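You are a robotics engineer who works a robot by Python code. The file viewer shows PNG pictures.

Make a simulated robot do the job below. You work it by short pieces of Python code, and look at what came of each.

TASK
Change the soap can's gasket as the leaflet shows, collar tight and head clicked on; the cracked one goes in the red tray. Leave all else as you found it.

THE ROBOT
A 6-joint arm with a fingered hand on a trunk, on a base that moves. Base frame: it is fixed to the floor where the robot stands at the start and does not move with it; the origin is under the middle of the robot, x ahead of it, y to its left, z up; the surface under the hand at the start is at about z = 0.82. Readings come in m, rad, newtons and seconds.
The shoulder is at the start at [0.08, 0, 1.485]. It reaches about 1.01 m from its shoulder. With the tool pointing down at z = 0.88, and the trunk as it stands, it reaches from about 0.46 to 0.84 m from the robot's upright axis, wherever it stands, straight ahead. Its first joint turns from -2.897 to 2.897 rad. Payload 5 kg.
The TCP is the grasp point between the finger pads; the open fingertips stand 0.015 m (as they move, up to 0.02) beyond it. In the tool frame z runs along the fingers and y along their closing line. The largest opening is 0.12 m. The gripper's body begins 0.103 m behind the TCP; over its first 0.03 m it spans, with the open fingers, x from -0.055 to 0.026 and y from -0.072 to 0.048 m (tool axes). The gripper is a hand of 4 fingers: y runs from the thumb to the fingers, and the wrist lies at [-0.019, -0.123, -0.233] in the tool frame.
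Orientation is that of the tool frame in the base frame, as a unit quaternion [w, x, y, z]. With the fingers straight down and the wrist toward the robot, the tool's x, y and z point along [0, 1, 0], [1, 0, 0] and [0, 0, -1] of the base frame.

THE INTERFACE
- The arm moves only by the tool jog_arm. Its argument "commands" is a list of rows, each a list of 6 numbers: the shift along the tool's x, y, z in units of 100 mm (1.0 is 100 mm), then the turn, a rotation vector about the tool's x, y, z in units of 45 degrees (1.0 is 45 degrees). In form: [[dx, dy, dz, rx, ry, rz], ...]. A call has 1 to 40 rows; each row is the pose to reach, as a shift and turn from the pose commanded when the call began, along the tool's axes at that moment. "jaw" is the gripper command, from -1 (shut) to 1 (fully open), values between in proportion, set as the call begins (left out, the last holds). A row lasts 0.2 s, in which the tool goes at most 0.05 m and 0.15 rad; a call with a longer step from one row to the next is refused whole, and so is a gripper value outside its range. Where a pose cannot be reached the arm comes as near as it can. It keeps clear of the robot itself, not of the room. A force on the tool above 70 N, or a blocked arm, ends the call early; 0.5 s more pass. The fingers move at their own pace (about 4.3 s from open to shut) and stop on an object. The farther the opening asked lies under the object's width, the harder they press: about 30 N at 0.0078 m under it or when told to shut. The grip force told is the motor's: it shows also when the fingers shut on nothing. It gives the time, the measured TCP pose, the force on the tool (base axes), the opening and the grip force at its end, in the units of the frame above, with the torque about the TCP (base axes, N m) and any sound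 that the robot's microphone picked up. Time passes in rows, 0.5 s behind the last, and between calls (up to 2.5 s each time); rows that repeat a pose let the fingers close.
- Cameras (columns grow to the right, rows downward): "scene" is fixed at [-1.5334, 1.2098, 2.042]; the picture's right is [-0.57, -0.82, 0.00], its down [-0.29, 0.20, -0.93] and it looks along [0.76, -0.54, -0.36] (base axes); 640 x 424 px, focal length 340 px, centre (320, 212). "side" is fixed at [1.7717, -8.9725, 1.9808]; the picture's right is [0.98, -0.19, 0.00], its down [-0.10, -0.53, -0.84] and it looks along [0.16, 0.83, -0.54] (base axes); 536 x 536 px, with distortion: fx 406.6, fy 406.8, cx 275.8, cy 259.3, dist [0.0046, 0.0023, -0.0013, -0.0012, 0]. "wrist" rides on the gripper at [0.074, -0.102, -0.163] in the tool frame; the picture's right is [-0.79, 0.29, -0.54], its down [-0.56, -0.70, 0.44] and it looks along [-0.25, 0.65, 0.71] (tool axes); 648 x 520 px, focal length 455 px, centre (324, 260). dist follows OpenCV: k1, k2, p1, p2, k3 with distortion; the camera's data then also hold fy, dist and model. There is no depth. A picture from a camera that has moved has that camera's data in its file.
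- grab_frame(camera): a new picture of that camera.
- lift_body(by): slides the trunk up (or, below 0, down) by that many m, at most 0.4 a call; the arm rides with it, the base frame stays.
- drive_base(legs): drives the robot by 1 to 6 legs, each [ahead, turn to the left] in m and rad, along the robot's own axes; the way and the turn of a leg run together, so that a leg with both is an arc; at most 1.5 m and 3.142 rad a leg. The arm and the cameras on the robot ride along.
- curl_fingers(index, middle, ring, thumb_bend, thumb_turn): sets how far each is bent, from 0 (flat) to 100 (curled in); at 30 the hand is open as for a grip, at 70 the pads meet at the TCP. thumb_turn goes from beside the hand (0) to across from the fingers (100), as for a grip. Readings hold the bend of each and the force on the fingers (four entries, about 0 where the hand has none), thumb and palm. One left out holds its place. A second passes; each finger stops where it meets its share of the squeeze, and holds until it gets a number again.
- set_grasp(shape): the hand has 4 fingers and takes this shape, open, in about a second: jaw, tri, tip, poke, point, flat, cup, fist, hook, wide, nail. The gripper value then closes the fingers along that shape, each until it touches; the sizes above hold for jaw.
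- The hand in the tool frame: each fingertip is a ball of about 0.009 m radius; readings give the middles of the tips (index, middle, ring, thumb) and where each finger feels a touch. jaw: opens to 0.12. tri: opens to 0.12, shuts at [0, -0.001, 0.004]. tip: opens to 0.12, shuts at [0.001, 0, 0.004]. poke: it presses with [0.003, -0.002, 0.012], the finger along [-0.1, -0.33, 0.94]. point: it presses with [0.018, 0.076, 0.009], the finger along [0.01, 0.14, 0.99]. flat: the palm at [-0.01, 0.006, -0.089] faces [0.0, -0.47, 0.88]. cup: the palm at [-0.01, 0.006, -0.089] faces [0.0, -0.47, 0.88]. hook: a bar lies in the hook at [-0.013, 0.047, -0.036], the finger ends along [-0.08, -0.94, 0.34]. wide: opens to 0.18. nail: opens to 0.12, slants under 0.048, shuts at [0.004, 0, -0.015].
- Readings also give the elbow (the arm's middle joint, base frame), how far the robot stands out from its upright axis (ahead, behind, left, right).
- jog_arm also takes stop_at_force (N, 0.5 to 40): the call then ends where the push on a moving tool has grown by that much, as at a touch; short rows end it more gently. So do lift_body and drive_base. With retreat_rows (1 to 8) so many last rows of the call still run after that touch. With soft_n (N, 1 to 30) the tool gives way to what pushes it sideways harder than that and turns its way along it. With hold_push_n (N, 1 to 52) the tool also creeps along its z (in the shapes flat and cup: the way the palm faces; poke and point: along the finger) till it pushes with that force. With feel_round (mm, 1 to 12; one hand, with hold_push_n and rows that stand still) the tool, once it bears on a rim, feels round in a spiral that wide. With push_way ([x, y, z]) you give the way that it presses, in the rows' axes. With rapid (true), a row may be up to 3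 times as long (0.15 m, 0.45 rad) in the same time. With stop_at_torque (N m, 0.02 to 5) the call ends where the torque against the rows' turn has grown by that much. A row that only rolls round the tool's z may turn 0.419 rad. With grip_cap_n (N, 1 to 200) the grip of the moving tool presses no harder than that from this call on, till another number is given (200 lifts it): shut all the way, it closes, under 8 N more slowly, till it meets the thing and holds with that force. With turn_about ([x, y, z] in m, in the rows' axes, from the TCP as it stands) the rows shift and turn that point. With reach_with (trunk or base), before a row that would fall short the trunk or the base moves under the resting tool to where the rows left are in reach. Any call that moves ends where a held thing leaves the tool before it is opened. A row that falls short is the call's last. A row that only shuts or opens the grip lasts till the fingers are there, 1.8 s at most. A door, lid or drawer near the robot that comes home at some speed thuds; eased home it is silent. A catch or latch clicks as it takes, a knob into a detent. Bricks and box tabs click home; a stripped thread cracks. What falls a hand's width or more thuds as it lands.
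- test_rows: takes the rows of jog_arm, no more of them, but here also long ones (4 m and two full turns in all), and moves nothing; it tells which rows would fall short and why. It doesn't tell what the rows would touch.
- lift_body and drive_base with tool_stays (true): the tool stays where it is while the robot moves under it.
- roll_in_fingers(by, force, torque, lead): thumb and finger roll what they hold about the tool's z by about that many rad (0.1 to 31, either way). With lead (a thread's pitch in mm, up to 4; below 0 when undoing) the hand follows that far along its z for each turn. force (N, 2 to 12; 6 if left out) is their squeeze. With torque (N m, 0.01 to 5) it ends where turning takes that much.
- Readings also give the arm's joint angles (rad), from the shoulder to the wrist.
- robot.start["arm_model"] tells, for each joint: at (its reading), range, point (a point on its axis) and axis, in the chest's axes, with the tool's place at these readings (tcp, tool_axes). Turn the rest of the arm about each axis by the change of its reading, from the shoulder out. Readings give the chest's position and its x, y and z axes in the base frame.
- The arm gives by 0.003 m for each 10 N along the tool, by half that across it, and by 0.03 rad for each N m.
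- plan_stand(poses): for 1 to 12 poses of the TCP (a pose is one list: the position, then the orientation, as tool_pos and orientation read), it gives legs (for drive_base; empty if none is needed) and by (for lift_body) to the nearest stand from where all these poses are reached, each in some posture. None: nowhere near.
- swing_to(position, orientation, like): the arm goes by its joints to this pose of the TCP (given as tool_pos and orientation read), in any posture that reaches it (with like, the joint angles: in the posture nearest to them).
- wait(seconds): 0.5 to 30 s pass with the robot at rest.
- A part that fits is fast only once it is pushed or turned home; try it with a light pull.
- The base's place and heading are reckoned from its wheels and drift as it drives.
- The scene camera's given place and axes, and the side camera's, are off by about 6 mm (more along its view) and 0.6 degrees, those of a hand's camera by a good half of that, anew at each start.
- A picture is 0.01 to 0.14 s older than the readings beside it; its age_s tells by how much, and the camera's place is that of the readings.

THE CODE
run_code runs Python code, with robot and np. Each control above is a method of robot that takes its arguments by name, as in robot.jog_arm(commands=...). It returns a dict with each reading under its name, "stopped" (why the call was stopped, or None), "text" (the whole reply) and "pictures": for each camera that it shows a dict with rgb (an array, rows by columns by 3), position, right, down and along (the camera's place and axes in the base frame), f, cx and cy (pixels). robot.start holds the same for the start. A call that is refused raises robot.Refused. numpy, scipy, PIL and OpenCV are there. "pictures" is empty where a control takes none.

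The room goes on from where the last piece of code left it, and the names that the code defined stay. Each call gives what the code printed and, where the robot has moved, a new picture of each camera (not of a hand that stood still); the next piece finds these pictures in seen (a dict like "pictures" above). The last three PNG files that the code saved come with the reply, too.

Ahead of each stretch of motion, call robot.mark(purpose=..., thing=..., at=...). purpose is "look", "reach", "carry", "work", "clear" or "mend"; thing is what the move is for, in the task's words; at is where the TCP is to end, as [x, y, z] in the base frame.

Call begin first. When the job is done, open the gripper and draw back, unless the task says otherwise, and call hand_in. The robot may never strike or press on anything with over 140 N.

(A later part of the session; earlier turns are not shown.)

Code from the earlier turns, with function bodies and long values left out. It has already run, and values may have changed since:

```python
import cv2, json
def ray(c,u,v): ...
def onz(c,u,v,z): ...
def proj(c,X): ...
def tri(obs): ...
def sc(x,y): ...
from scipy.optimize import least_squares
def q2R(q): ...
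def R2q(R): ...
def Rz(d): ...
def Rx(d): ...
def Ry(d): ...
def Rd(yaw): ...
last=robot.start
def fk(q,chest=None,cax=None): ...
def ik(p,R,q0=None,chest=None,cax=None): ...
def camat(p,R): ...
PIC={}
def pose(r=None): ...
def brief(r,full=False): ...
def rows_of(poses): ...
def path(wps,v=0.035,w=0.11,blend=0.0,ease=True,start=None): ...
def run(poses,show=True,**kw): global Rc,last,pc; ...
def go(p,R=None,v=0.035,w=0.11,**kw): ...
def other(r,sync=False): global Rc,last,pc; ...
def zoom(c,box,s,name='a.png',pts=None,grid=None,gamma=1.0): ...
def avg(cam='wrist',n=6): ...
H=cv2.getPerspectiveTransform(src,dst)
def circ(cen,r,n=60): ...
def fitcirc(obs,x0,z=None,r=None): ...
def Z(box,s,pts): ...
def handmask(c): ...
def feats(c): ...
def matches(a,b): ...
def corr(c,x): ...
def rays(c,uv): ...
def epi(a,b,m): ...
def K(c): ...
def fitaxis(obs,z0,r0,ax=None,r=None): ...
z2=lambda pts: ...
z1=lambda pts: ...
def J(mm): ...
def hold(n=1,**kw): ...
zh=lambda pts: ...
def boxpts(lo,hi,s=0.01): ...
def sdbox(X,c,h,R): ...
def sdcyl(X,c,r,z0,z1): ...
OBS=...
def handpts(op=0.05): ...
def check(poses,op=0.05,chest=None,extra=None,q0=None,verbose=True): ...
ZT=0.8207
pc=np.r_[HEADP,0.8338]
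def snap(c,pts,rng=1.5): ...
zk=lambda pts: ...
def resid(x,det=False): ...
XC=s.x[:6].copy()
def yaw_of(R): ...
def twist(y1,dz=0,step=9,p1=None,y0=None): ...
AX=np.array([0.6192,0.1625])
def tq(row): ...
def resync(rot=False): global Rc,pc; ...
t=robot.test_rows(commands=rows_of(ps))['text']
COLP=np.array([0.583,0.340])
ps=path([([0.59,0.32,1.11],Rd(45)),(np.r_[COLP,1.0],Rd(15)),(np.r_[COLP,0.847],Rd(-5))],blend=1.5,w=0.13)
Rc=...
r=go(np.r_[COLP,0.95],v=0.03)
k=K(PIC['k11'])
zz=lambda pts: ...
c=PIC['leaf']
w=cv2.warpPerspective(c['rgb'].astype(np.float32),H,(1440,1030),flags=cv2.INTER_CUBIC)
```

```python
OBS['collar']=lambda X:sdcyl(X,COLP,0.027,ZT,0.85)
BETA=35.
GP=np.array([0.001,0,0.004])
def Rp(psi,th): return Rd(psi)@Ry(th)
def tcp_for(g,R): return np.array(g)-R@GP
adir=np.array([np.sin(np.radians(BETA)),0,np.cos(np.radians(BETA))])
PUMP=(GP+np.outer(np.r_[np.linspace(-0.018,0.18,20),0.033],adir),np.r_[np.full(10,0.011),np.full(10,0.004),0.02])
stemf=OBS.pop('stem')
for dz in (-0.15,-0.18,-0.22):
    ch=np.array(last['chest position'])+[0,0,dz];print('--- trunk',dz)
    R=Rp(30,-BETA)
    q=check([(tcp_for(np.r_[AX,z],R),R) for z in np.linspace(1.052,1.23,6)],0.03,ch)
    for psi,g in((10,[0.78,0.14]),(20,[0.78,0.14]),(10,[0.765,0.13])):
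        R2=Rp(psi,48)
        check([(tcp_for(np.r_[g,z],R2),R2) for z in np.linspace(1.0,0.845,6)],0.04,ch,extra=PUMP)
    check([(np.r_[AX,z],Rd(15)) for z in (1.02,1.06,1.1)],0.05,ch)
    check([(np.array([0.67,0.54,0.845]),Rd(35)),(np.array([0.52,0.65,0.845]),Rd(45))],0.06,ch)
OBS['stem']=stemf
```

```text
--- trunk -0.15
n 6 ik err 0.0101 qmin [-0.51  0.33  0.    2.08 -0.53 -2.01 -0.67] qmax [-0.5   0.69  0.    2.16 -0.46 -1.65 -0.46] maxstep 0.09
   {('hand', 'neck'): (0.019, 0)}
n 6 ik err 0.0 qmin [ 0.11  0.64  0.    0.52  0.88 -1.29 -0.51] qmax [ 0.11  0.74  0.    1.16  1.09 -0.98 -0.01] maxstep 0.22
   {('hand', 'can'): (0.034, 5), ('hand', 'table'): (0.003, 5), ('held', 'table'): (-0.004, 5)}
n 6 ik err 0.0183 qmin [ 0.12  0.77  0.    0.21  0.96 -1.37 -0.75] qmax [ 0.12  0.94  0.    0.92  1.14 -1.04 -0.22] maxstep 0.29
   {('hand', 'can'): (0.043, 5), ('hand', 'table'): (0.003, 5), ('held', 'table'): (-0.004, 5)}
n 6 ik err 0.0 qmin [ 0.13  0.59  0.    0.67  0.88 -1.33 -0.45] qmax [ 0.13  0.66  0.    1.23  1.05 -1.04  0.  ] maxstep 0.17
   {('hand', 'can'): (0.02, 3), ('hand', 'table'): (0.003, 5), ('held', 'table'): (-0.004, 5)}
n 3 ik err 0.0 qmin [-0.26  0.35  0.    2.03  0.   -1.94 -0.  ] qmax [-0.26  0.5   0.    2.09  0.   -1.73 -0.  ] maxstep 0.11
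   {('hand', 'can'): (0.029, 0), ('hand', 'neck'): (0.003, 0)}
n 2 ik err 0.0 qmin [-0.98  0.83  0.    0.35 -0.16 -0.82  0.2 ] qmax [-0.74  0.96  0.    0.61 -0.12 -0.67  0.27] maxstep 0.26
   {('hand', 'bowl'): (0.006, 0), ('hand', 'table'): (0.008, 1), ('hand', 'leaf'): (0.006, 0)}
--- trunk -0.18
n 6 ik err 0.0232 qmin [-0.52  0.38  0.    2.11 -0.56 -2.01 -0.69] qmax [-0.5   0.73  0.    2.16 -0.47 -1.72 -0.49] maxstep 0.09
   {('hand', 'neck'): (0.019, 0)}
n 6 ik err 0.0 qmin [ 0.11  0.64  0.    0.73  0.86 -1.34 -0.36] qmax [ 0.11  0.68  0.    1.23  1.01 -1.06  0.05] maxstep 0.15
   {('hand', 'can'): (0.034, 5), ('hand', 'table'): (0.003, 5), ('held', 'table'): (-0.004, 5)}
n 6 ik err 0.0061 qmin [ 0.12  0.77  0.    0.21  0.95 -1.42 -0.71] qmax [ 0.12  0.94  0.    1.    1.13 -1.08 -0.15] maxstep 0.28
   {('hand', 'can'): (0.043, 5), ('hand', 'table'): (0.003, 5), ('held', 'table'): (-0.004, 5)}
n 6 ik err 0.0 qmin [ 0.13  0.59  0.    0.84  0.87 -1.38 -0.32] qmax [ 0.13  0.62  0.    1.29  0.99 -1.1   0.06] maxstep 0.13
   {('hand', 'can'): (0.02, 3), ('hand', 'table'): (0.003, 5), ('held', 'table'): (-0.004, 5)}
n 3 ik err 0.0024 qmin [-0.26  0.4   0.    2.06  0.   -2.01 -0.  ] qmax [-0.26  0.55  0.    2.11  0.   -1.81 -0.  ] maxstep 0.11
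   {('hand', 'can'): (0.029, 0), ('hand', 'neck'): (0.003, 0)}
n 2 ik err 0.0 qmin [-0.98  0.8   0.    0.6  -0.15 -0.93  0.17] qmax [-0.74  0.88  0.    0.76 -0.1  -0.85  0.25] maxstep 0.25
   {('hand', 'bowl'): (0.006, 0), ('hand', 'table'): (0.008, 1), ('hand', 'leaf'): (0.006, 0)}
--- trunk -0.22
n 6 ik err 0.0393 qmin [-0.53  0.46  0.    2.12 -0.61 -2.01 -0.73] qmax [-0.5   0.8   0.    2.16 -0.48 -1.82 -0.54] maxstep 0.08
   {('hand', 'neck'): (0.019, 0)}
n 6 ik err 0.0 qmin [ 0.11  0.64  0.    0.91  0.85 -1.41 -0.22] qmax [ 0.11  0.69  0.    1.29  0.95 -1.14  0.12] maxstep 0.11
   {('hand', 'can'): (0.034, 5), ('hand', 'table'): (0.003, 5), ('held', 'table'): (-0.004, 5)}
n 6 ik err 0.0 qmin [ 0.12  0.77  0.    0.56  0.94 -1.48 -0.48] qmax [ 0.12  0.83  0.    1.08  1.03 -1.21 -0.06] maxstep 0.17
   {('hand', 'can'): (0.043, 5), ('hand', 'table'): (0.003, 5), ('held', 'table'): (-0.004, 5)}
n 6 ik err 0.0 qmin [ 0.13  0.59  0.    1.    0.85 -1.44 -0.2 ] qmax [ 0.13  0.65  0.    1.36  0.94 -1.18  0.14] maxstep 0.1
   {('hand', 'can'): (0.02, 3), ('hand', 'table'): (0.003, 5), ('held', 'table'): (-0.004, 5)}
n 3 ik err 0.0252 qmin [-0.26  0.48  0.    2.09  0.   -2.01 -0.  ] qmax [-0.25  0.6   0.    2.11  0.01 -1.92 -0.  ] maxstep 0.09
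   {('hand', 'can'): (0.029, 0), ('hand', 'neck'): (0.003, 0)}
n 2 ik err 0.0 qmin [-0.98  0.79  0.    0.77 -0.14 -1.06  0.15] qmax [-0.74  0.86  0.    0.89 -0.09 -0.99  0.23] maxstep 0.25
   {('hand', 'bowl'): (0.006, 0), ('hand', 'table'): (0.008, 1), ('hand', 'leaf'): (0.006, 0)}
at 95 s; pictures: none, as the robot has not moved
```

```python
PSI=55.;RP=Rp(PSI,-BETA);G0=np.r_[AX,1.0515]
ch=np.array(last['chest position'])+[0,0,-0.16]
stemf=OBS.pop('stem');check([(tcp_for(np.r_[AX,z],RP),RP) for z in np.linspace(1.052,1.24,6)],0.03,ch);OBS['stem']=stemf
pre=tcp_for(G0,RP)-0.04*RP[:,2]
ps=path([([0.58,0.31,1.09],Rp(20,-15)),(pre,RP)],blend=1.5)
check(ps,0.1,ch)
robot.mark(purpose='reach',thing="the pump",at=tcp_for(G0,RP).tolist())
r=other(robot.lift_body(by=-0.16,tool_stays=True));old=pc.copy();resync(True);print(pc,old,r['chest position'])
r=other(robot.set_grasp(shape='tip'));print(r['fingertips'],r['bend'])
ps=path([([0.58,0.31,1.09],Rp(20,-15)),(pre,RP)],blend=1.5)
t=robot.test_rows(commands=rows_of(ps))['text'];print(t)
```

```text
n 6 ik err 0.0258 qmin [-0.34  0.29  0.    2.19 -0.03 -2.01 -0.86] qmax [-0.34  0.67  0.    2.26 -0.02 -1.62 -0.84] maxstep 0.11
   {('hand', 'neck'): (0.019, 0)}
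n 13 ik err 0.0 qmin [-0.72  0.33  0.    1.76 -0.45 -1.87 -0.82] qmax [-0.39  0.52  0.    2.26 -0.06 -1.67  0.59] maxstep 0.14
   {('hand', 'can'): (0.04, 0), ('hand', 'stem'): (0.042, 11)}
t 97.8 stopped None pos [0.5821 0.3407 0.9509] dp [-0.9  0.7  0.9] dR [-0.15  0.17 -0.03]
  F [0.1, -0.5, 0.8] M [-0.04, 0.02, 0.0] open 0.0634 grip 0.0 ff [0.0, 0.0, 0.0, 0.1, 0.0, 0.1] q [-0.719, 0.403, 0.0, 1.73, -0.452, -1.646, 0.658]
[0.583  0.3401 0.95  ] [0.583 0.34  0.95 ] [-0.0, 0.0002, 1.3955]
t 98.8 stopped None pos [0.582  0.3406 0.9504] dp [-1.     0.475  0.4  ] dR [-0.16  0.17 -0.11]
  F [0.3, 0.3, 0.1] M [0.0, 0.0, 0.0] open 0.1075 grip 0.0 ff [0.1, 0.1, 0.1, 0.1, 0.0, 0.0] q [-0.719, 0.401, 0.0, 1.728, -0.452, -1.644, 0.66]
[[-0.0001, 0.068, 0.0033], [-0.0128, -0.0041, -0.0495], [-0.0328, -0.0083, -0.0661], [0.0001, -0.0689, 0.0019]] [31.0, 90.0, 95.0, 34.0, 98.0]
every row is in reach
fingertips at the last pose, as now bent (base frame): [[0.64, 0.231, 1.086], [0.58, 0.184, 1.138], [0.586, 0.176, 1.161], [0.56, 0.118, 1.087]]
at 99 s; pictures: scene, wrist, side
```

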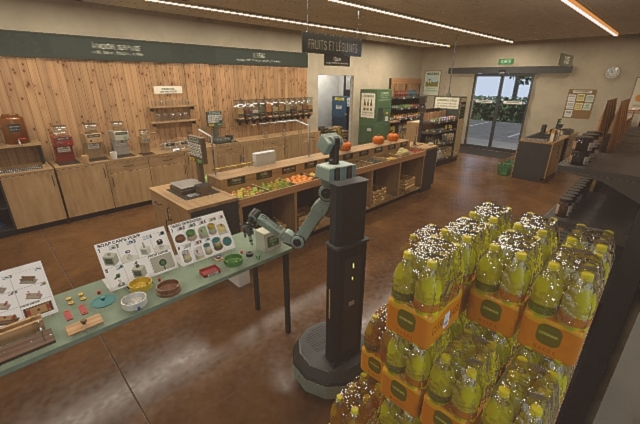

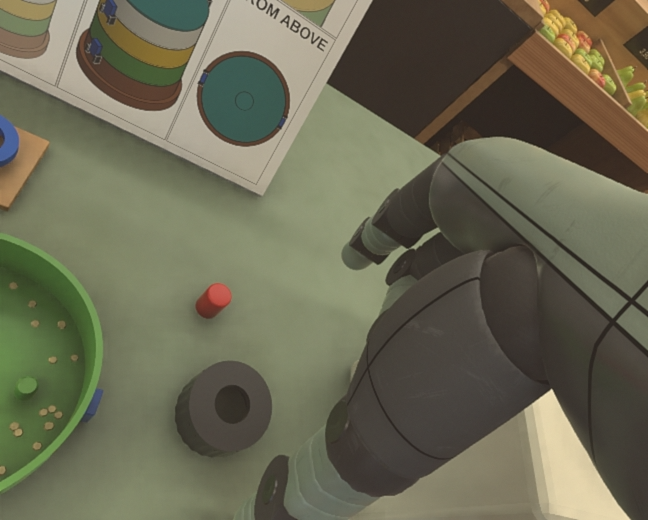

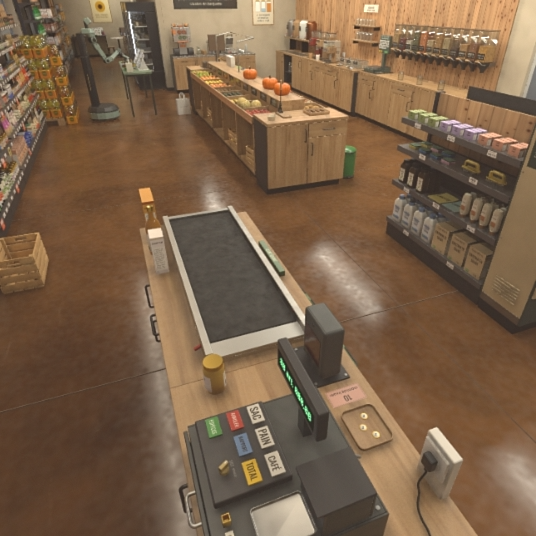

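```python
stemf=OBS.pop('stem')
def zmax(R):
    q=None
    for z in np.arange(1.05,1.3,0.005):
        q,e=ik(tcp_for(np.r_[AX,z],R),R,q)
        if e>1e-4: return round(z-0.005,3)
for b in (38,42,45): print(b,[(p,zmax(Rp(p,-b))) for p in (20,30,40,50,60)])
OBS['stem']=stemf
BETA=42.;PSI=35.;RP=Rp(PSI,-BETA)
adir=np.array([np.sin(np.radians(BETA)),0,np.cos(np.radians(BETA))])
pre=tcp_for(G0,RP)-0.035*RP[:,2]
ps=path([([0.58,0.31,1.08],Rp(12,-18)),(pre,RP)],blend=1.5)
check(ps,0.1)
t=robot.test_rows(commands=rows_of(ps))['text'];print(t)
if t.startswith('every'):
    r=run(ps,jaw=J(40));print(r['fingertips'],r['bend']);PIC['p0']=avg();k=K(PIC['p0'])
    zoom(k,(170,280,390,450),5,'a.png',grid=10,pts=np.r_[proj(k,circ(np.r_[AX,1.020],0.020)),proj(k,circ(np.r_[AX,0.978],0.020)),proj(k,circ(np.r_[AX,1.042],0.011,30)),proj(k,circ(np.r_[AX,1.061],0.008,20)),proj(k,circ(np.r_[AX,1.0734],0.0054,20))])
```

```text
38 [(20, np.float64(1.215)), (30, np.float64(1.215)), (40, np.float64(1.21)), (50, np.float64(1.205)), (60, np.float64(1.205))]
42 [(20, np.float64(1.25)), (30, np.float64(1.245)), (40, np.float64(1.235)), (50, np.float64(1.23)), (60, np.float64(1.225))]
45 [(20, np.float64(1.28)), (30, np.float64(1.27)), (40, np.float64(1.255)), (50, np.float64(1.245)), (60, np.float64(1.24))]
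n 11 ik err 0.0 qmin [-0.73  0.34  0.    1.75 -0.6  -1.87 -0.57] qmax [-0.59  0.53  0.    2.14 -0.46 -1.66  0.6 ] maxstep 0.14
   {('hand', 'can'): (0.04, 0), ('hand', 'stem'): (0.039, 10)}
every row is in reach
fingertips at the last pose, as now bent (base frame): [[0.661, 0.221, 1.079], [0.585, 0.203, 1.13], [0.587, 0.195, 1.153], [0.548, 0.142, 1.08]]
t 103.7 stopped None pos [0.6047 0.1843 1.0799] dp [ 0.0419  1.0321 -1.2518] dR [-0.16 -0.18  0.02]
  F [-0.2, 0.3, 0.5] M [-0.04, -0.04, -0.01] open 0.0402 grip 0.0 ff [0.0, 0.0, 0.0, 0.0, 0.0, 0.1] q [-0.59, 0.333, 0.0, 2.14, -0.553, -1.655, -0.569]
  > joints allow a turn about the tool's z of: [1.92, -0.698]
[[0.001, 0.0281, 0.0055], [-0.0116, -0.0039, -0.0569], [-0.033, -0.008, -0.0655], [-0.0001, -0.0307, 0.0035]] [56.0, 93.0, 95.0, 57.0, 100.0]
at 104 s; pictures: scene, wrist, side, a.png
```

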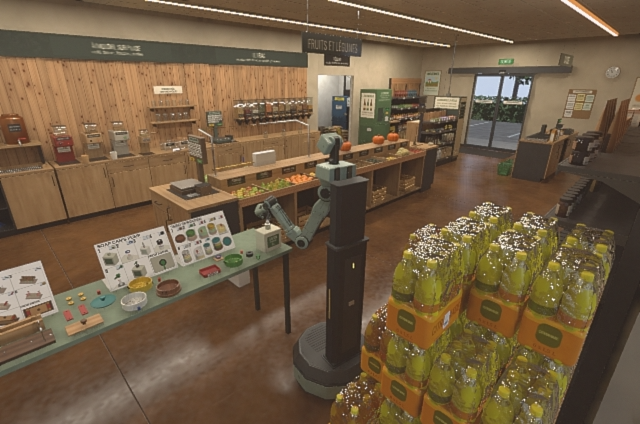

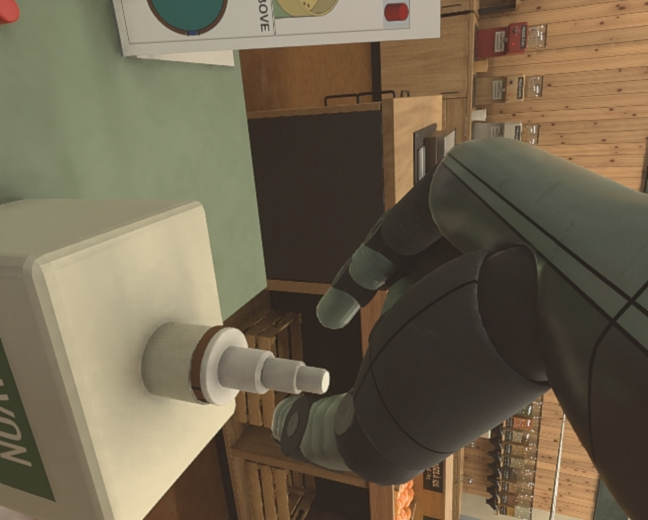

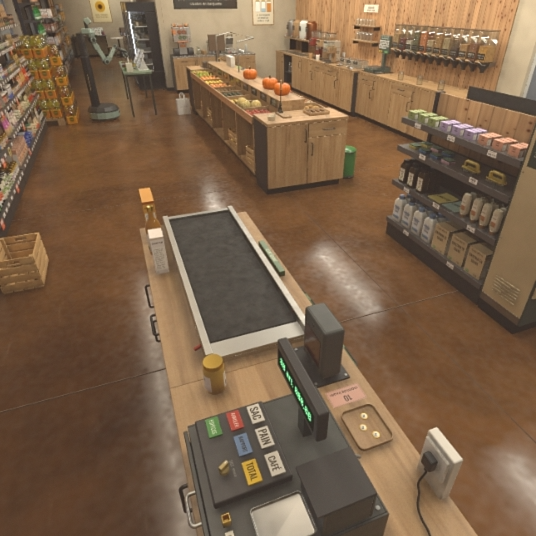

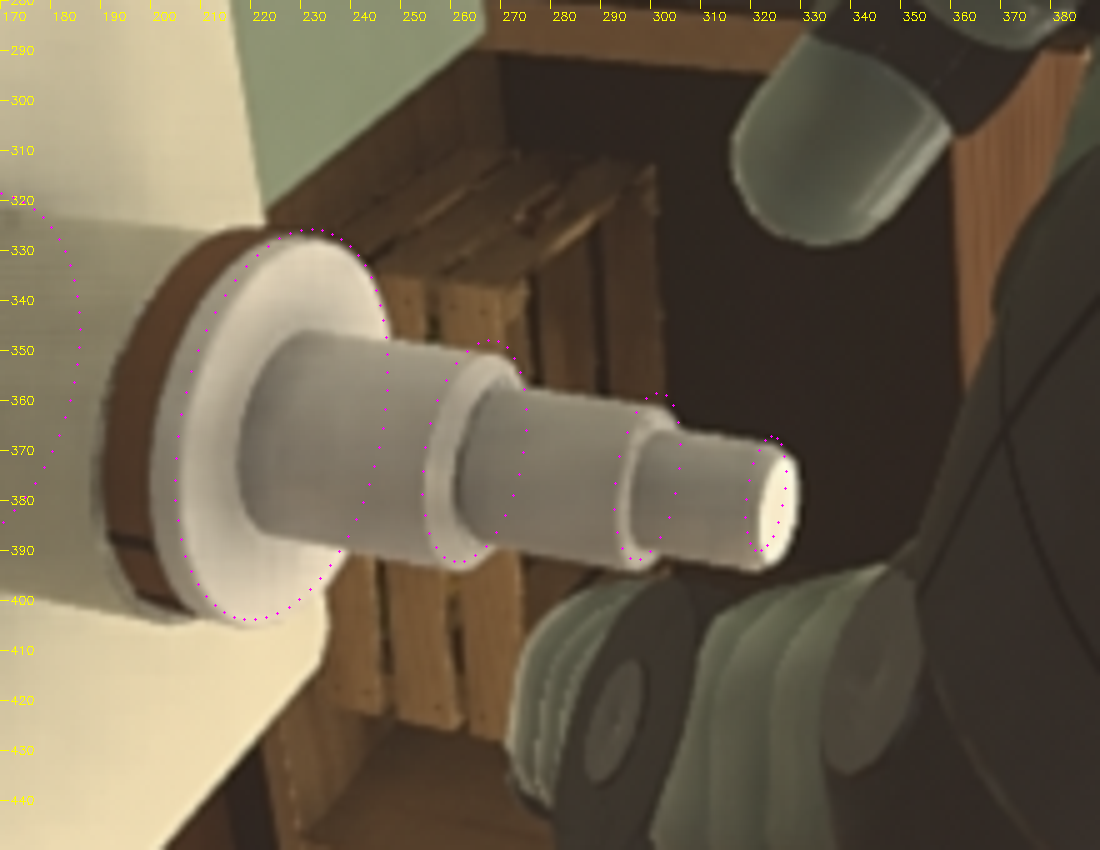

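```python
k=K(PIC['p0']);print(k['down'],k['along'])
zz=lambda pts:(k,Z((170,280),5,pts))
print('gasket bottom',fitaxis([zz([(180,255),(140,315),(112,400),(103,480),(115,560)])],1.01,0.0205,r=0.0205))
print('gasket top',fitaxis([zz([(225,260),(185,320),(158,405),(150,480),(160,560)])],1.01,0.02,r=0.02))
g=G0+0.0007*k['down']*[1,1,0]
r=go(tcp_for(g,RP),RP,v=0.009,jaw=J(30));PIC['p1']=avg()
r=hold(1,jaw=-1,grip_cap_n=12);print(r['fingertips']);PIC['p2']=avg();PG=dict(cmd=(pc.copy(),Rc.copy()),meas=pose())
zoom(PIC['p1'],(150,260,390,450),4,'a.png',grid=10);zoom(PIC['p2'],(150,260,390,450),4,'b.png',grid=10)
```

```text
[-0.1701 -0.9842  0.0482] [ 0.9188 -0.1759 -0.3533]
gasket bottom (array([1.0121, 0.0205]), 0.291)
gasket top (array([1.0171, 0.02  ]), 0.202)
t 105.2 stopped None pos [0.6176 0.1643 1.0549] dp [-0.372   0.9052 -0.2417] dR [-0.37 -0.12 -0.1 ]
  F [-0.4, -0.2, 0.5] M [-0.02, -0.01, 0.01] open 0.0273 grip 0.1 ff [0.1, 0.0, 0.0, 0.0, 0.1, 0.0] q [-0.532, 0.293, 0.0, 2.107, -0.511, -1.573, -0.56]
  > joints allow a turn about the tool's z of: [1.92, -0.698]
t 106.7 stopped None pos [0.6177 0.1647 1.0551] dp [-0.272   1.3052 -0.0417] dR [-0.14 -0.23 -0.12]
  F [0.7, 0.8, -0.3] M [0.0, -0.02, -0.01] open 0.0106 grip 11.9 ff [12.0, 0.0, 0.0, 0.0, 11.4, 0.0] q [-0.534, 0.293, 0.0, 2.107, -0.511, -1.573, -0.56]
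  > mean force: [0.12, 0.0, 0.14]
  > touch: [[0.0021, 0.0063, 0.0054], -, -, [0.0004, -0.009, 0.0032]]
  > joints allow a turn about the tool's z of: [1.92, -0.698]
[[0.0029, 0.0128, 0.0053], [-0.0109, -0.0046, -0.063], [-0.0325, -0.0083, -0.0723], [0.0001, -0.0168, 0.0031]]
at 107 s; pictures: scene, wrist, side, a.png, b.png
```

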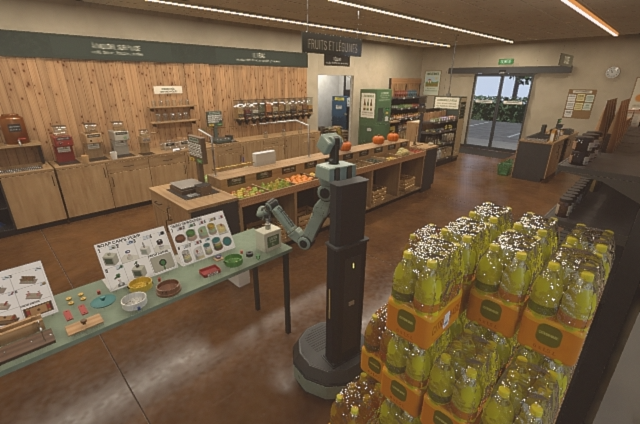

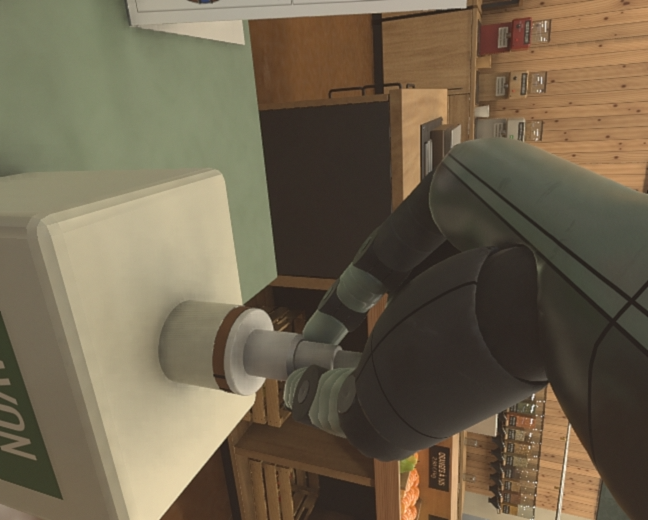

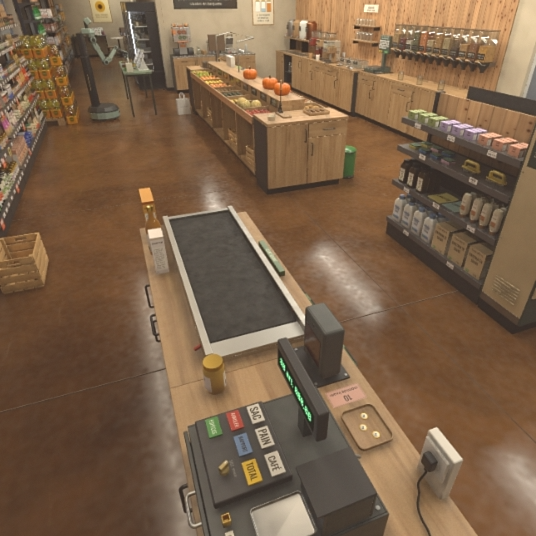

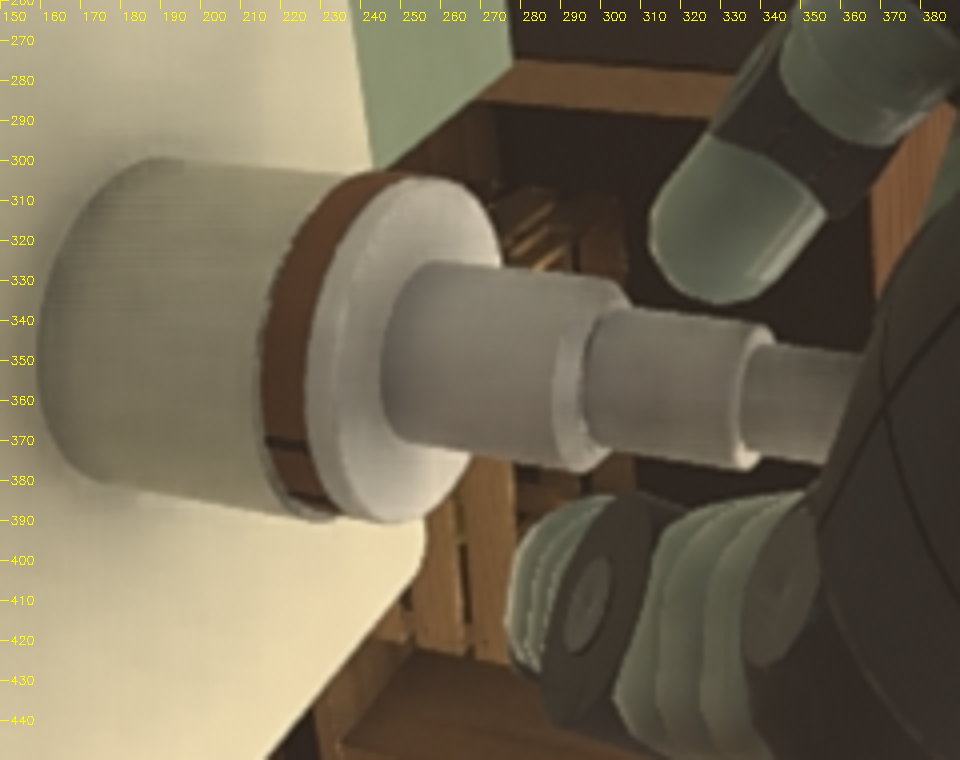

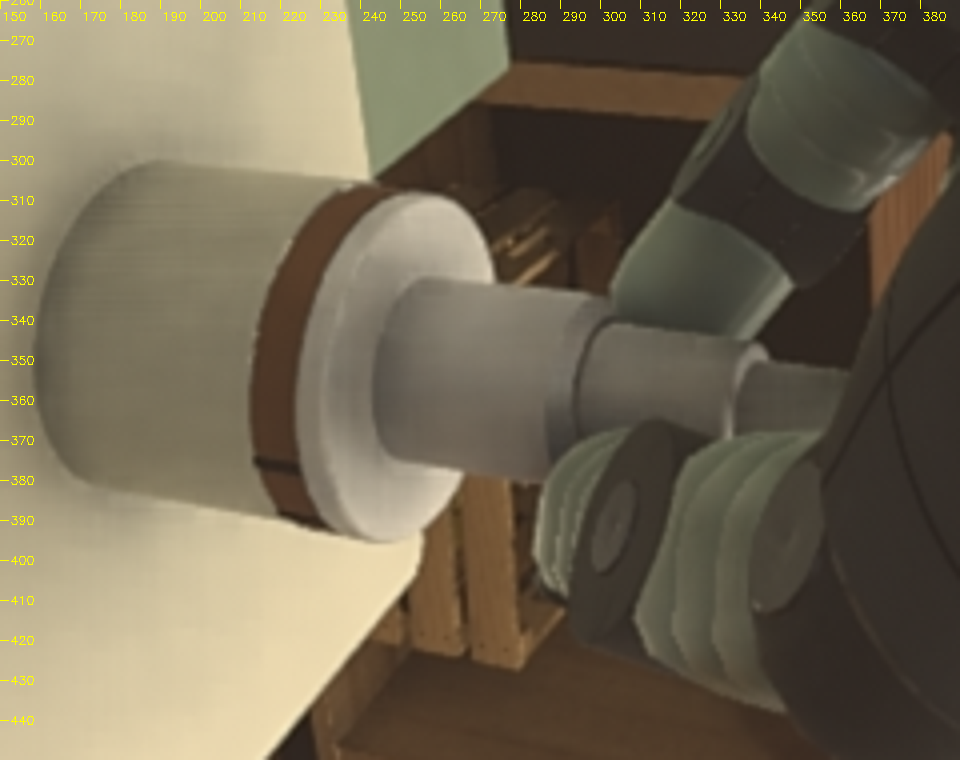

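```python
robot.mark(purpose='work',thing="the pump",at=(pc+[0,0,0.16]).tolist())
r=go(pc+[0,0,0.07]+0.001*RP[:,1],v=0.005,stop_at_force=5);print(r['fingertips']);PIC['p3']=avg()
zoom(PIC['p3'],(60,260,390,430),4,'a.png',grid=10)
```

```text
t 110.2 stopped None pos [0.618  0.1643 1.1254] dp [-0.7911  0.3316  0.2583] dR [-0.14 -0.23 -0.12]
  F [0.2, 0.9, 0.2] M [0.0, 0.01, 0.02] open 0.0107 grip 11.6 ff [11.5, 0.0, 0.0, 0.0, 11.4, 0.0] q [-0.534, 0.428, 0.0, 2.166, -0.52, -1.742, -0.656]
  > touch: [[0.0013, 0.0072, 0.0048], -, -, [0.0012, -0.0091, 0.003]]
  > joints allow a turn about the tool's z of: [1.92, -0.524]
[[0.0023, 0.0126, 0.0055], [-0.0104, -0.0037, -0.0697], [-0.0332, -0.0044, -0.0786], [-0.0007, -0.0153, 0.0028]]
at 110 s; pictures: scene, wrist, side, a.png
```

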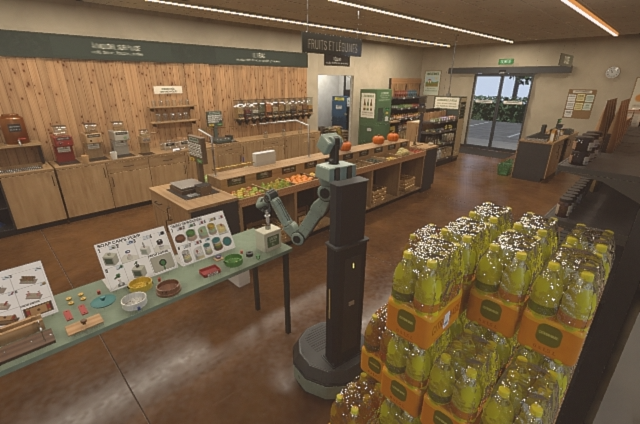

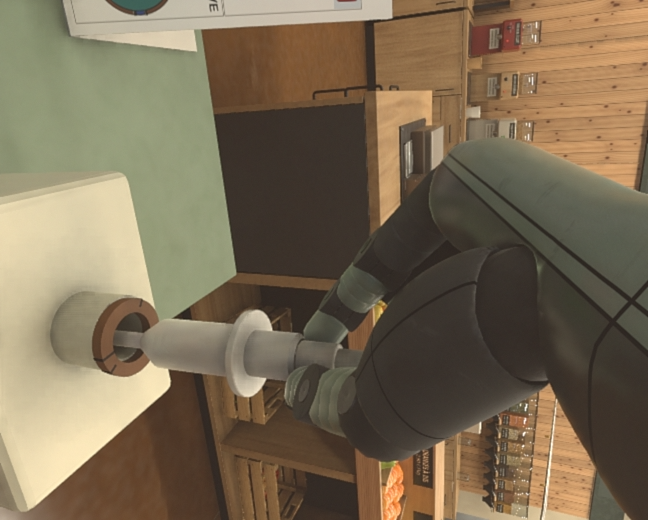

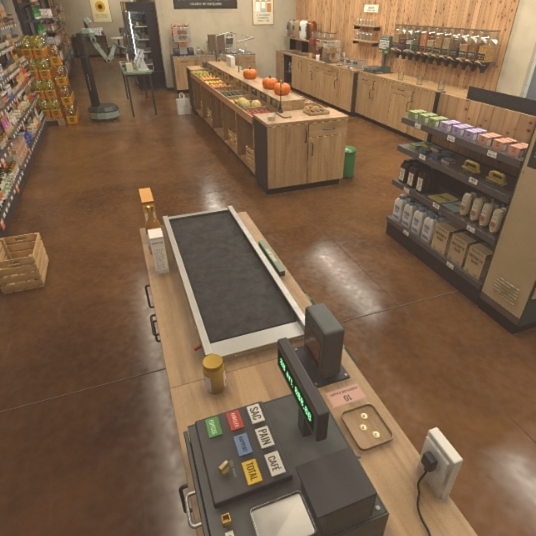

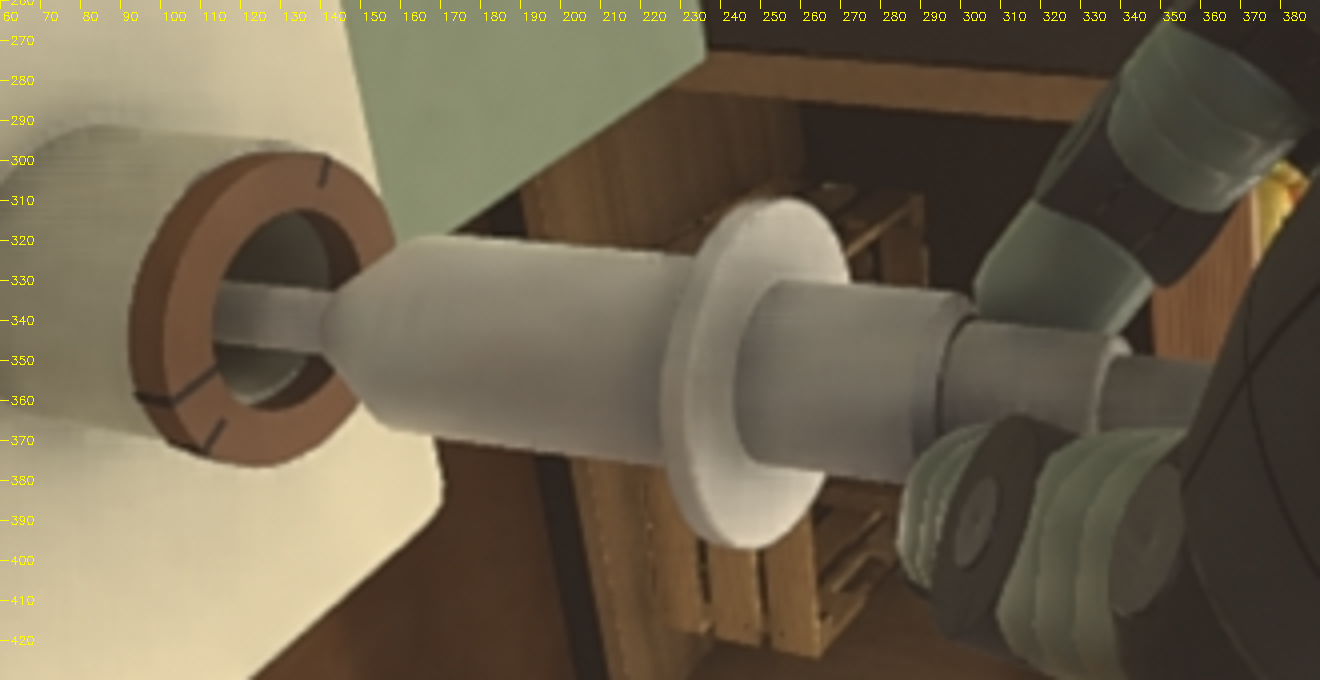

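```python
r=go(pc+[0,0,0.09]-0.002*K(PIC['p3'])['down']*[1,1,0],v=0.012);print(r['fingertips']);PIC['p4']=avg();PIC['p4s']=avg('scene');P4=pose()
zoom(PIC['p4'],(0,260,360,430),4,'a.png',grid=10);zoom(PIC['p4s'],(230,165,300,250),12,'b.png')
```

```text
t 112.6 stopped None pos [0.6183 0.1669 1.2159] dp [-0.8327  0.9634  0.7583] dR [-0.14 -0.23 -0.12]
  F [-1.2, 0.7, 0.6] M [-0.02, -0.02, -0.03] open 0.0107 grip 12.0 ff [11.4, 0.1, 0.0, 0.0, 11.4, 0.0] q [-0.536, 0.634, 0.0, 2.192, -0.555, -1.941, -0.778]
  > touch: [[0.0017, 0.0066, 0.0044], -, -, [0.0013, -0.0085, 0.0034]]
  > joints allow a turn about the tool's z of: [1.92, 0.0]
[[0.0023, 0.0126, 0.0055], [-0.0104, -0.0037, -0.0697], [-0.0332, -0.0044, -0.0786], [-0.0007, -0.0153, 0.0028]]
at 113 s; pictures: scene, wrist, side, a.png, b.png
```

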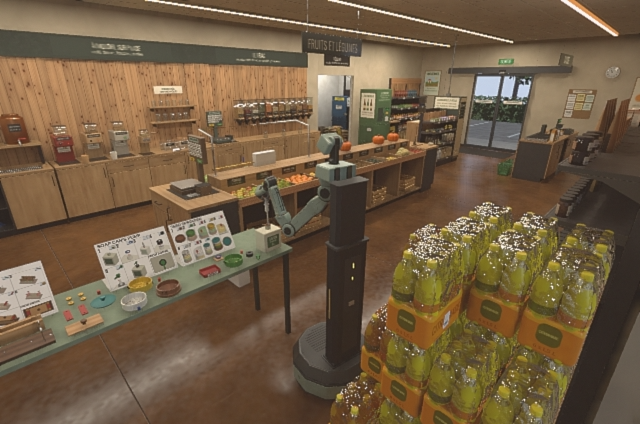

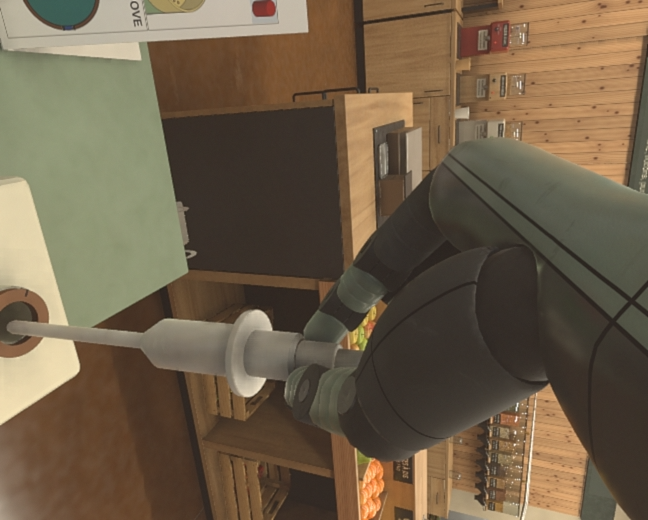

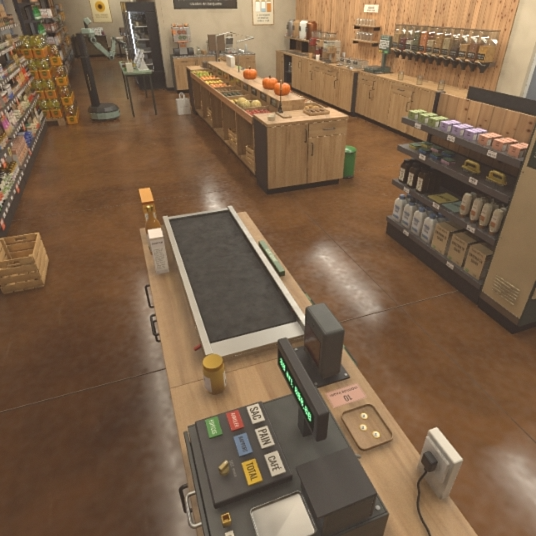

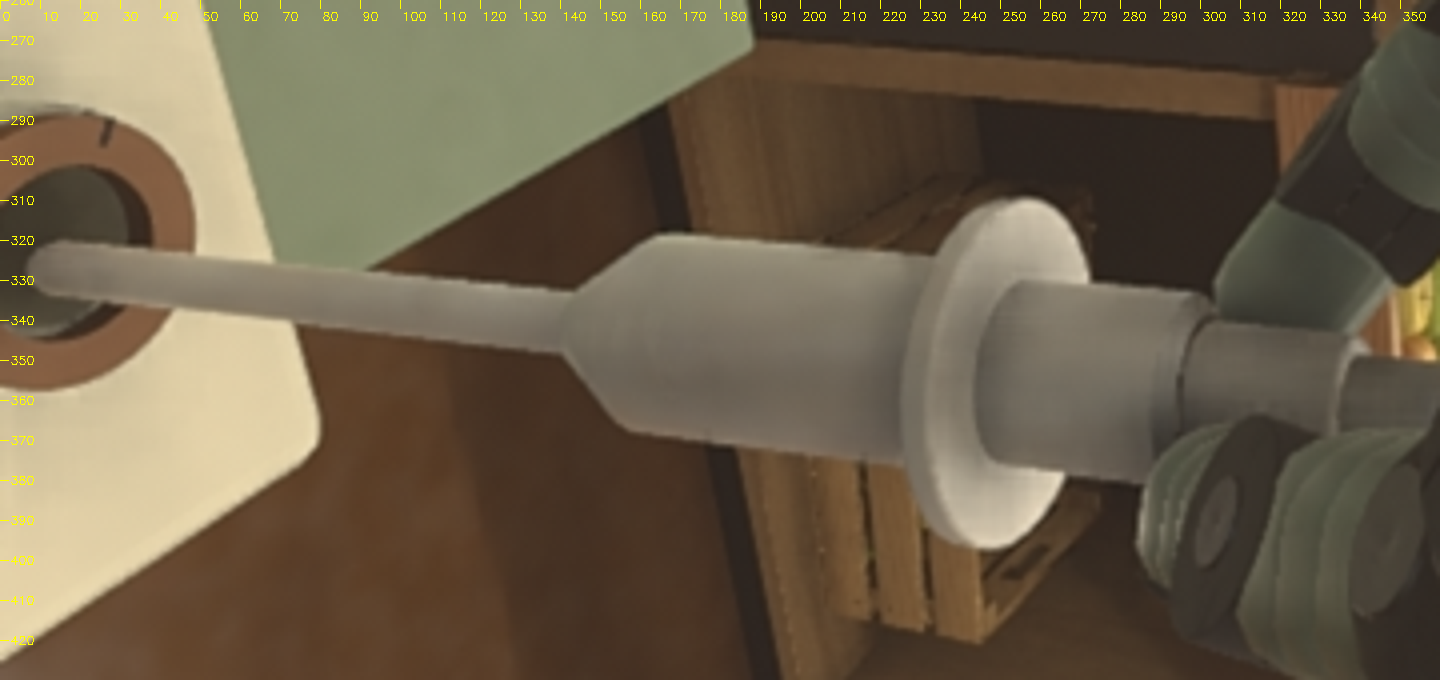

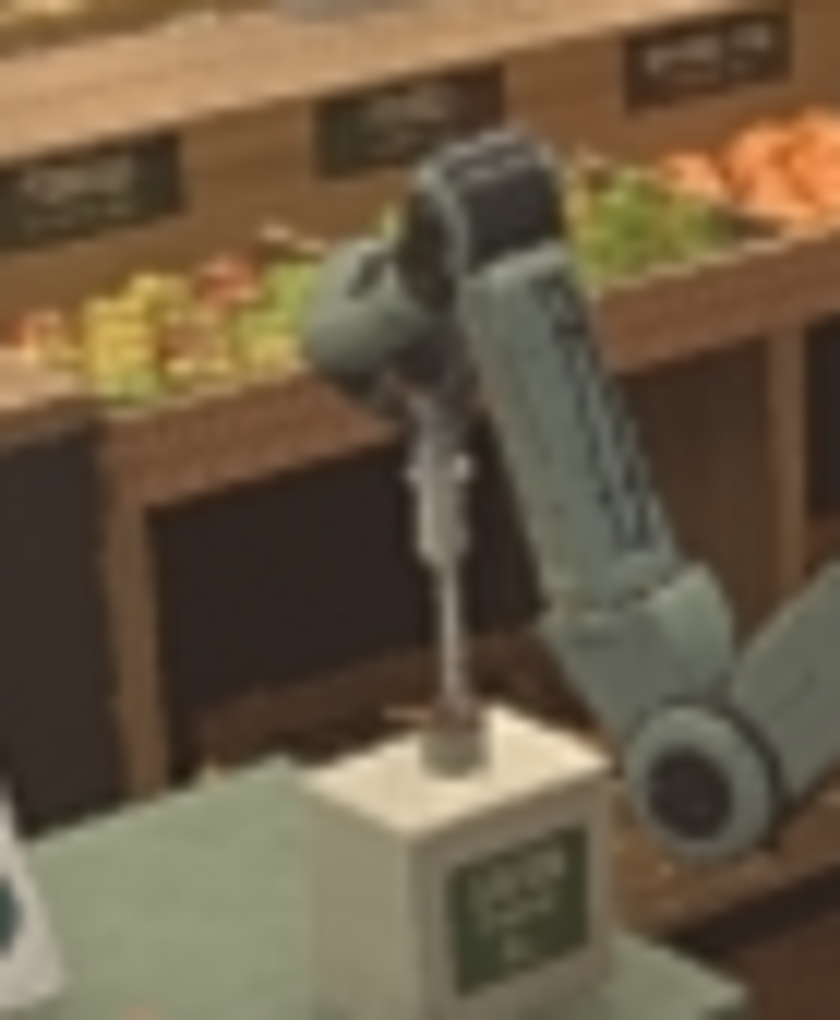

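```python
KT=corr(camat(np.zeros(3),np.eye(3)),XC)   # wrist camera in the tool frame
def linedist(c,u,v,P,a):
    o,d=ray(c,u,v);n=np.cross(d,a);n/=np.linalg.norm(n);return abs((o-P)@n)
def ringdist(c,u,v,cen,a,r):
    e1=np.cross(a,[0.3,0.9,0.1]);e1/=np.linalg.norm(e1);e2=np.cross(a,e1)
    t=np.linspace(0,2*np.pi,361);Q=proj(c,cen+r*(np.outer(np.cos(t),e1)+np.outer(np.sin(t),e2)))
    i=np.argmin(np.linalg.norm((Q[:-1]+Q[1:])/2-[u,v],axis=1));T=Q[i+1]-Q[i];T/=np.linalg.norm(T)
    return T[0]*(v-Q[i,1])-T[1]*(u-Q[i,0])
def unit(v): v=np.array(v,float);return v/np.linalg.norm(v)
c=PIC['p4'];zz=lambda pts:snap(c,Z((0,260),4,pts))
O4=dict(flange=zz([(1030,197),(1060,213),(1080,245),(1088,275),(1062,485),(1040,522),(1015,543)])+Z((0,260),4,[(923,390),(935,310),(928,465)]),
 body=zz([(700,235),(800,245),(900,255),(680,438),(780,450),(880,461)]),
 tube=zz([(100,244),(230,258),(420,278),(520,288),(240,317),(350,329),(500,346)]),
 upper=zz([(1120,287),(1170,291),(1090,476),(1125,481)]),mid=zz([(1250,324),(1300,329)]),tip=(13.3,327.0))
print(O4['tube'])
def pumpres(c,O,P,a,sh):
    L,rb,rt,ru,rm=sh;out=[ringdist(c,u,v,P,a,0.020)*0.5 for u,v in O.get('flange',[])]
    for n,r in(('body',rb),('tube',rt),('upper',ru),('mid',rm)): out+=[(linedist(c,u,v,P,a)-r)*1000 for u,v in O.get(n,[])]
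    if 'tip' in O: out+=list((proj(c,P+L*a)-O['tip'])*0.5)
    return np.array(out)
gt=np.array([0.001,-0.0013,0.0041])
def f(x):
    a=unit([x[3],x[4],0.74]);P=x[:3];d=gt-P;d=d-a*(d@a)
    return np.r_[pumpres(KT,O4,P,a,x[5:]),d*1000*0.5]
s=least_squares(f,np.r_[gt+0.0315*adir,0.67,0,0.158,0.0125,0.004,0.0105,0.0075],x_scale=1e-3)
PF=s.x[:3];PA=unit([s.x[3],s.x[4],0.74]);SH=s.x[5:]
print(PF,PA,np.degrees(np.arctan2(PA[0],PA[2])),SH,(PF-gt)@PA,s.fun.round(2))
p,R=pose();print('axis in base',R@PA,'tip centre',p+R@(PF+SH[0]*PA))
k=K(PIC['p3'])
print('gasket outer',fitcirc([(k,Z((60,260),4,[(310,152),(365,180),(394,240),(350,412),(305,455),(255,467),(165,350),(185,250)])),(K(PIC['p4']),Z((0,260),4,[(130,122),(175,160),(195,220),(150,340),(90,381),(30,390)]))],[0.62,0.16,1.017,0.02],z=1.017))
print('gasket inner',fitcirc([(k,Z((60,260),4,[(305,209),(345,228),(360,265),(325,385),(270,411),(228,385),(213,320),(240,245)]))],[0.62,0.16,1.017,0.013],z=1.017))
```

```text
[(np.float64(24.998072370461816), np.float64(320.8858428767705)), (np.float64(57.435633245888745), np.float64(325.04491104610315)), (np.float64(105.06517630500193), np.float64(328.8836220292565)), (np.float64(130.02896371749335), np.float64(331.62849646862855)), (np.float64(60.03968729931269), np.float64(338.87063372308734)), (np.float64(87.47281199847654), np.float64(342.48851691991916)), (np.float64(124.92796780525725), np.float64(346.9962646981425))]
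[ 0.0219 -0.0012  0.0275] [ 0.6549 -0.02    0.7555] 40.9220535302884 [0.1624 0.0125 0.004  0.0108 0.0079] 0.031332004442404075 [ 0.04  0.01  0.05 -0.02  0.03 -0.   -0.07  0.04 -0.24  0.21  0.05  0.08  0.   -0.03  0.01 -0.11  0.16 -0.35  0.14  0.01 -0.18  0.06  0.15  0.06 -0.02 -0.
 -0.03 -0.01  0.01  0.01 -0.05 -0.18 -0.38  0.14]
axis in base [-0.0016 -0.0293 -0.9996] tip centre [0.6184 0.1596 1.0186]
gasket outer (array([0.6189, 0.1613, 1.017 , 0.0207]), 0.776)
gasket inner (array([0.6183, 0.1615, 1.017 , 0.0131]), 0.087)
at 113 s; pictures: none, as the robot has not moved
```

```python
OBS.pop('stem')
def pumpgeom(P,a):
    ss=np.r_[np.linspace(-0.05,0.045,10),np.linspace(0.06,0.162,10)]
    e1=unit(np.cross(a,[0,1,0]));e2=np.cross(a,e1);t=np.linspace(0,2*np.pi,24,endpoint=False)
    return (np.r_[P+np.outer(ss,a),P+0.003*a+0.02*(np.outer(np.cos(t),e1)+np.outer(np.sin(t),e2))],np.r_[np.full(10,0.0125),np.full(10,0.004),np.zeros(24)])
RL=Rp(10,43.0);GL=np.array([0.785,0.125])
wps=[(pc+[0,0,0.024],RP),(pc+[0.04,0,0.027],RP),([0.74,0.15,1.225],Rp(25,-36)),([0.78,0.13,1.11],Rp(15,0)),(np.r_[GL,0.93],RL),(tcp_for(np.r_[GL,0.856],RL),RL)]
ps=[(pc+[0,0,0.008],RP),(pc+[0,0,0.019],RP),(pc+[0.006,0,0.025],RP)]
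ps=ps+path(wps[1:],v=0.028,w=0.09,blend=1.5,start=ps[-1])
check(ps,0.02,extra=pumpgeom(PF,PA));check(ps[2:],0.02,extra=pumpgeom(PF,PA))
t=robot.test_rows(commands=rows_of(ps))['text'];print(t)
```

```text
n 27 ik err 0.0 qmin [-0.53  0.64  0.    0.73 -0.56 -1.98 -0.81] qmax [ 0.11  0.84  0.    2.19  0.93 -1.04 -0.01] maxstep 0.11
   {('held', 'can'): (0.045, 0), ('held', 'neck'): (0.004, 0), ('hand', 'can'): (0.039, 24), ('hand', 'table'): (0.015, 26), ('held', 'table'): (0.009, 26)}
n 25 ik err 0.0 qmin [-0.53  0.64  0.    0.73 -0.55 -1.98 -0.81] qmax [ 0.11  0.84  0.    2.17  0.93 -1.04 -0.01] maxstep 0.11
   {('held', 'neck'): (0.021, 0), ('hand', 'can'): (0.039, 22), ('hand', 'table'): (0.015, 24), ('held', 'table'): (0.009, 24)}
every row is in reach
fingertips at the last pose, as now bent (base frame): [[0.797, 0.129, 0.856], [0.792, 0.066, 0.902], [0.794, 0.044, 0.893], [0.769, 0.121, 0.856]]
at 113 s; pictures: scene, wrist, side
```

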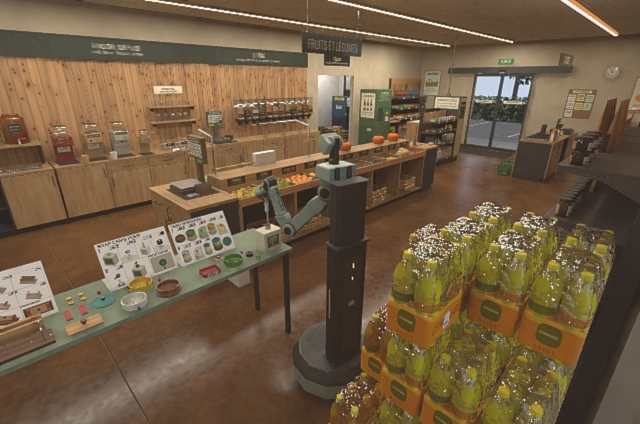

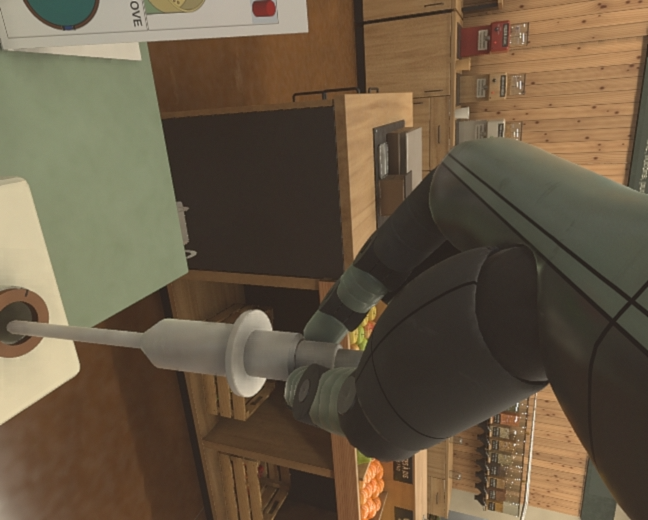

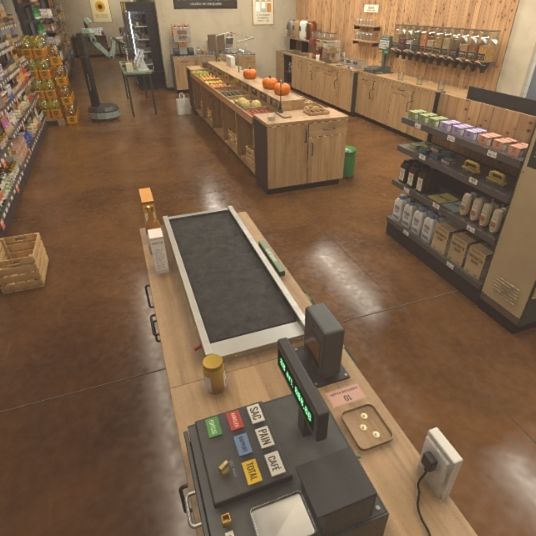

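```python
robot.mark(purpose='carry',thing="the pump",at=[0.785,0.122,0.846])
i=max(i for i,(p,R) in enumerate(ps) if p[2]>1.015)+1
r=run(ps[:i]);rest=ps[i:];print(r['fingertips']);PIC['p5']=avg()
def pumpline(P,a,c):
    n=unit(np.cross(a,P-c['position']));e=np.cross(a,n);out=[]
    for s0,s1,rr in((0.008,0.045,0.0125),(0.06,0.162,0.004),(-0.02,0,0.0108),(-0.04,-0.024,0.0079)):
        for sg in(1,-1): out+=[P+s*a+sg*rr*n for s in np.arange(s0,s1,0.004)]
    out+=[P+0.02*(np.cos(t)*n+np.sin(t)*e) for t in np.linspace(0,6.28,40)]+[P+SH[0]*a]
    return proj(c,np.array(out))
zoom(PIC['p5'],(0,260,360,430),4,'a.png',grid=10,pts=pumpline(PF,PA,KT))
```

```text
t 116.9 stopped None pos [0.7813 0.1276 1.0308] dp [-0.9249 -0.1751  0.8964] dR [0.2  0.23 0.01]
  F [-0.2, 0.1, -0.5] M [0.0, -0.01, -0.04] open 0.0102 grip 11.7 ff [11.2, 0.1, 0.0, 0.0, 11.3, 0.0] q [-0.012, 0.689, 0.0, 1.408, 0.398, -1.484, -0.005]
  > touch: [[0.0023, 0.0075, 0.0051], -, -, [0.0023, -0.0088, 0.0033]]
  > joints allow a turn about the tool's z of: [1.92, -1.222]
[[0.0032, 0.0132, 0.0057], [-0.0104, -0.0037, -0.0697], [-0.0332, -0.0044, -0.0786], [0.0015, -0.0153, 0.0034]]
at 117 s; pictures: scene, wrist, side, a.png
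```

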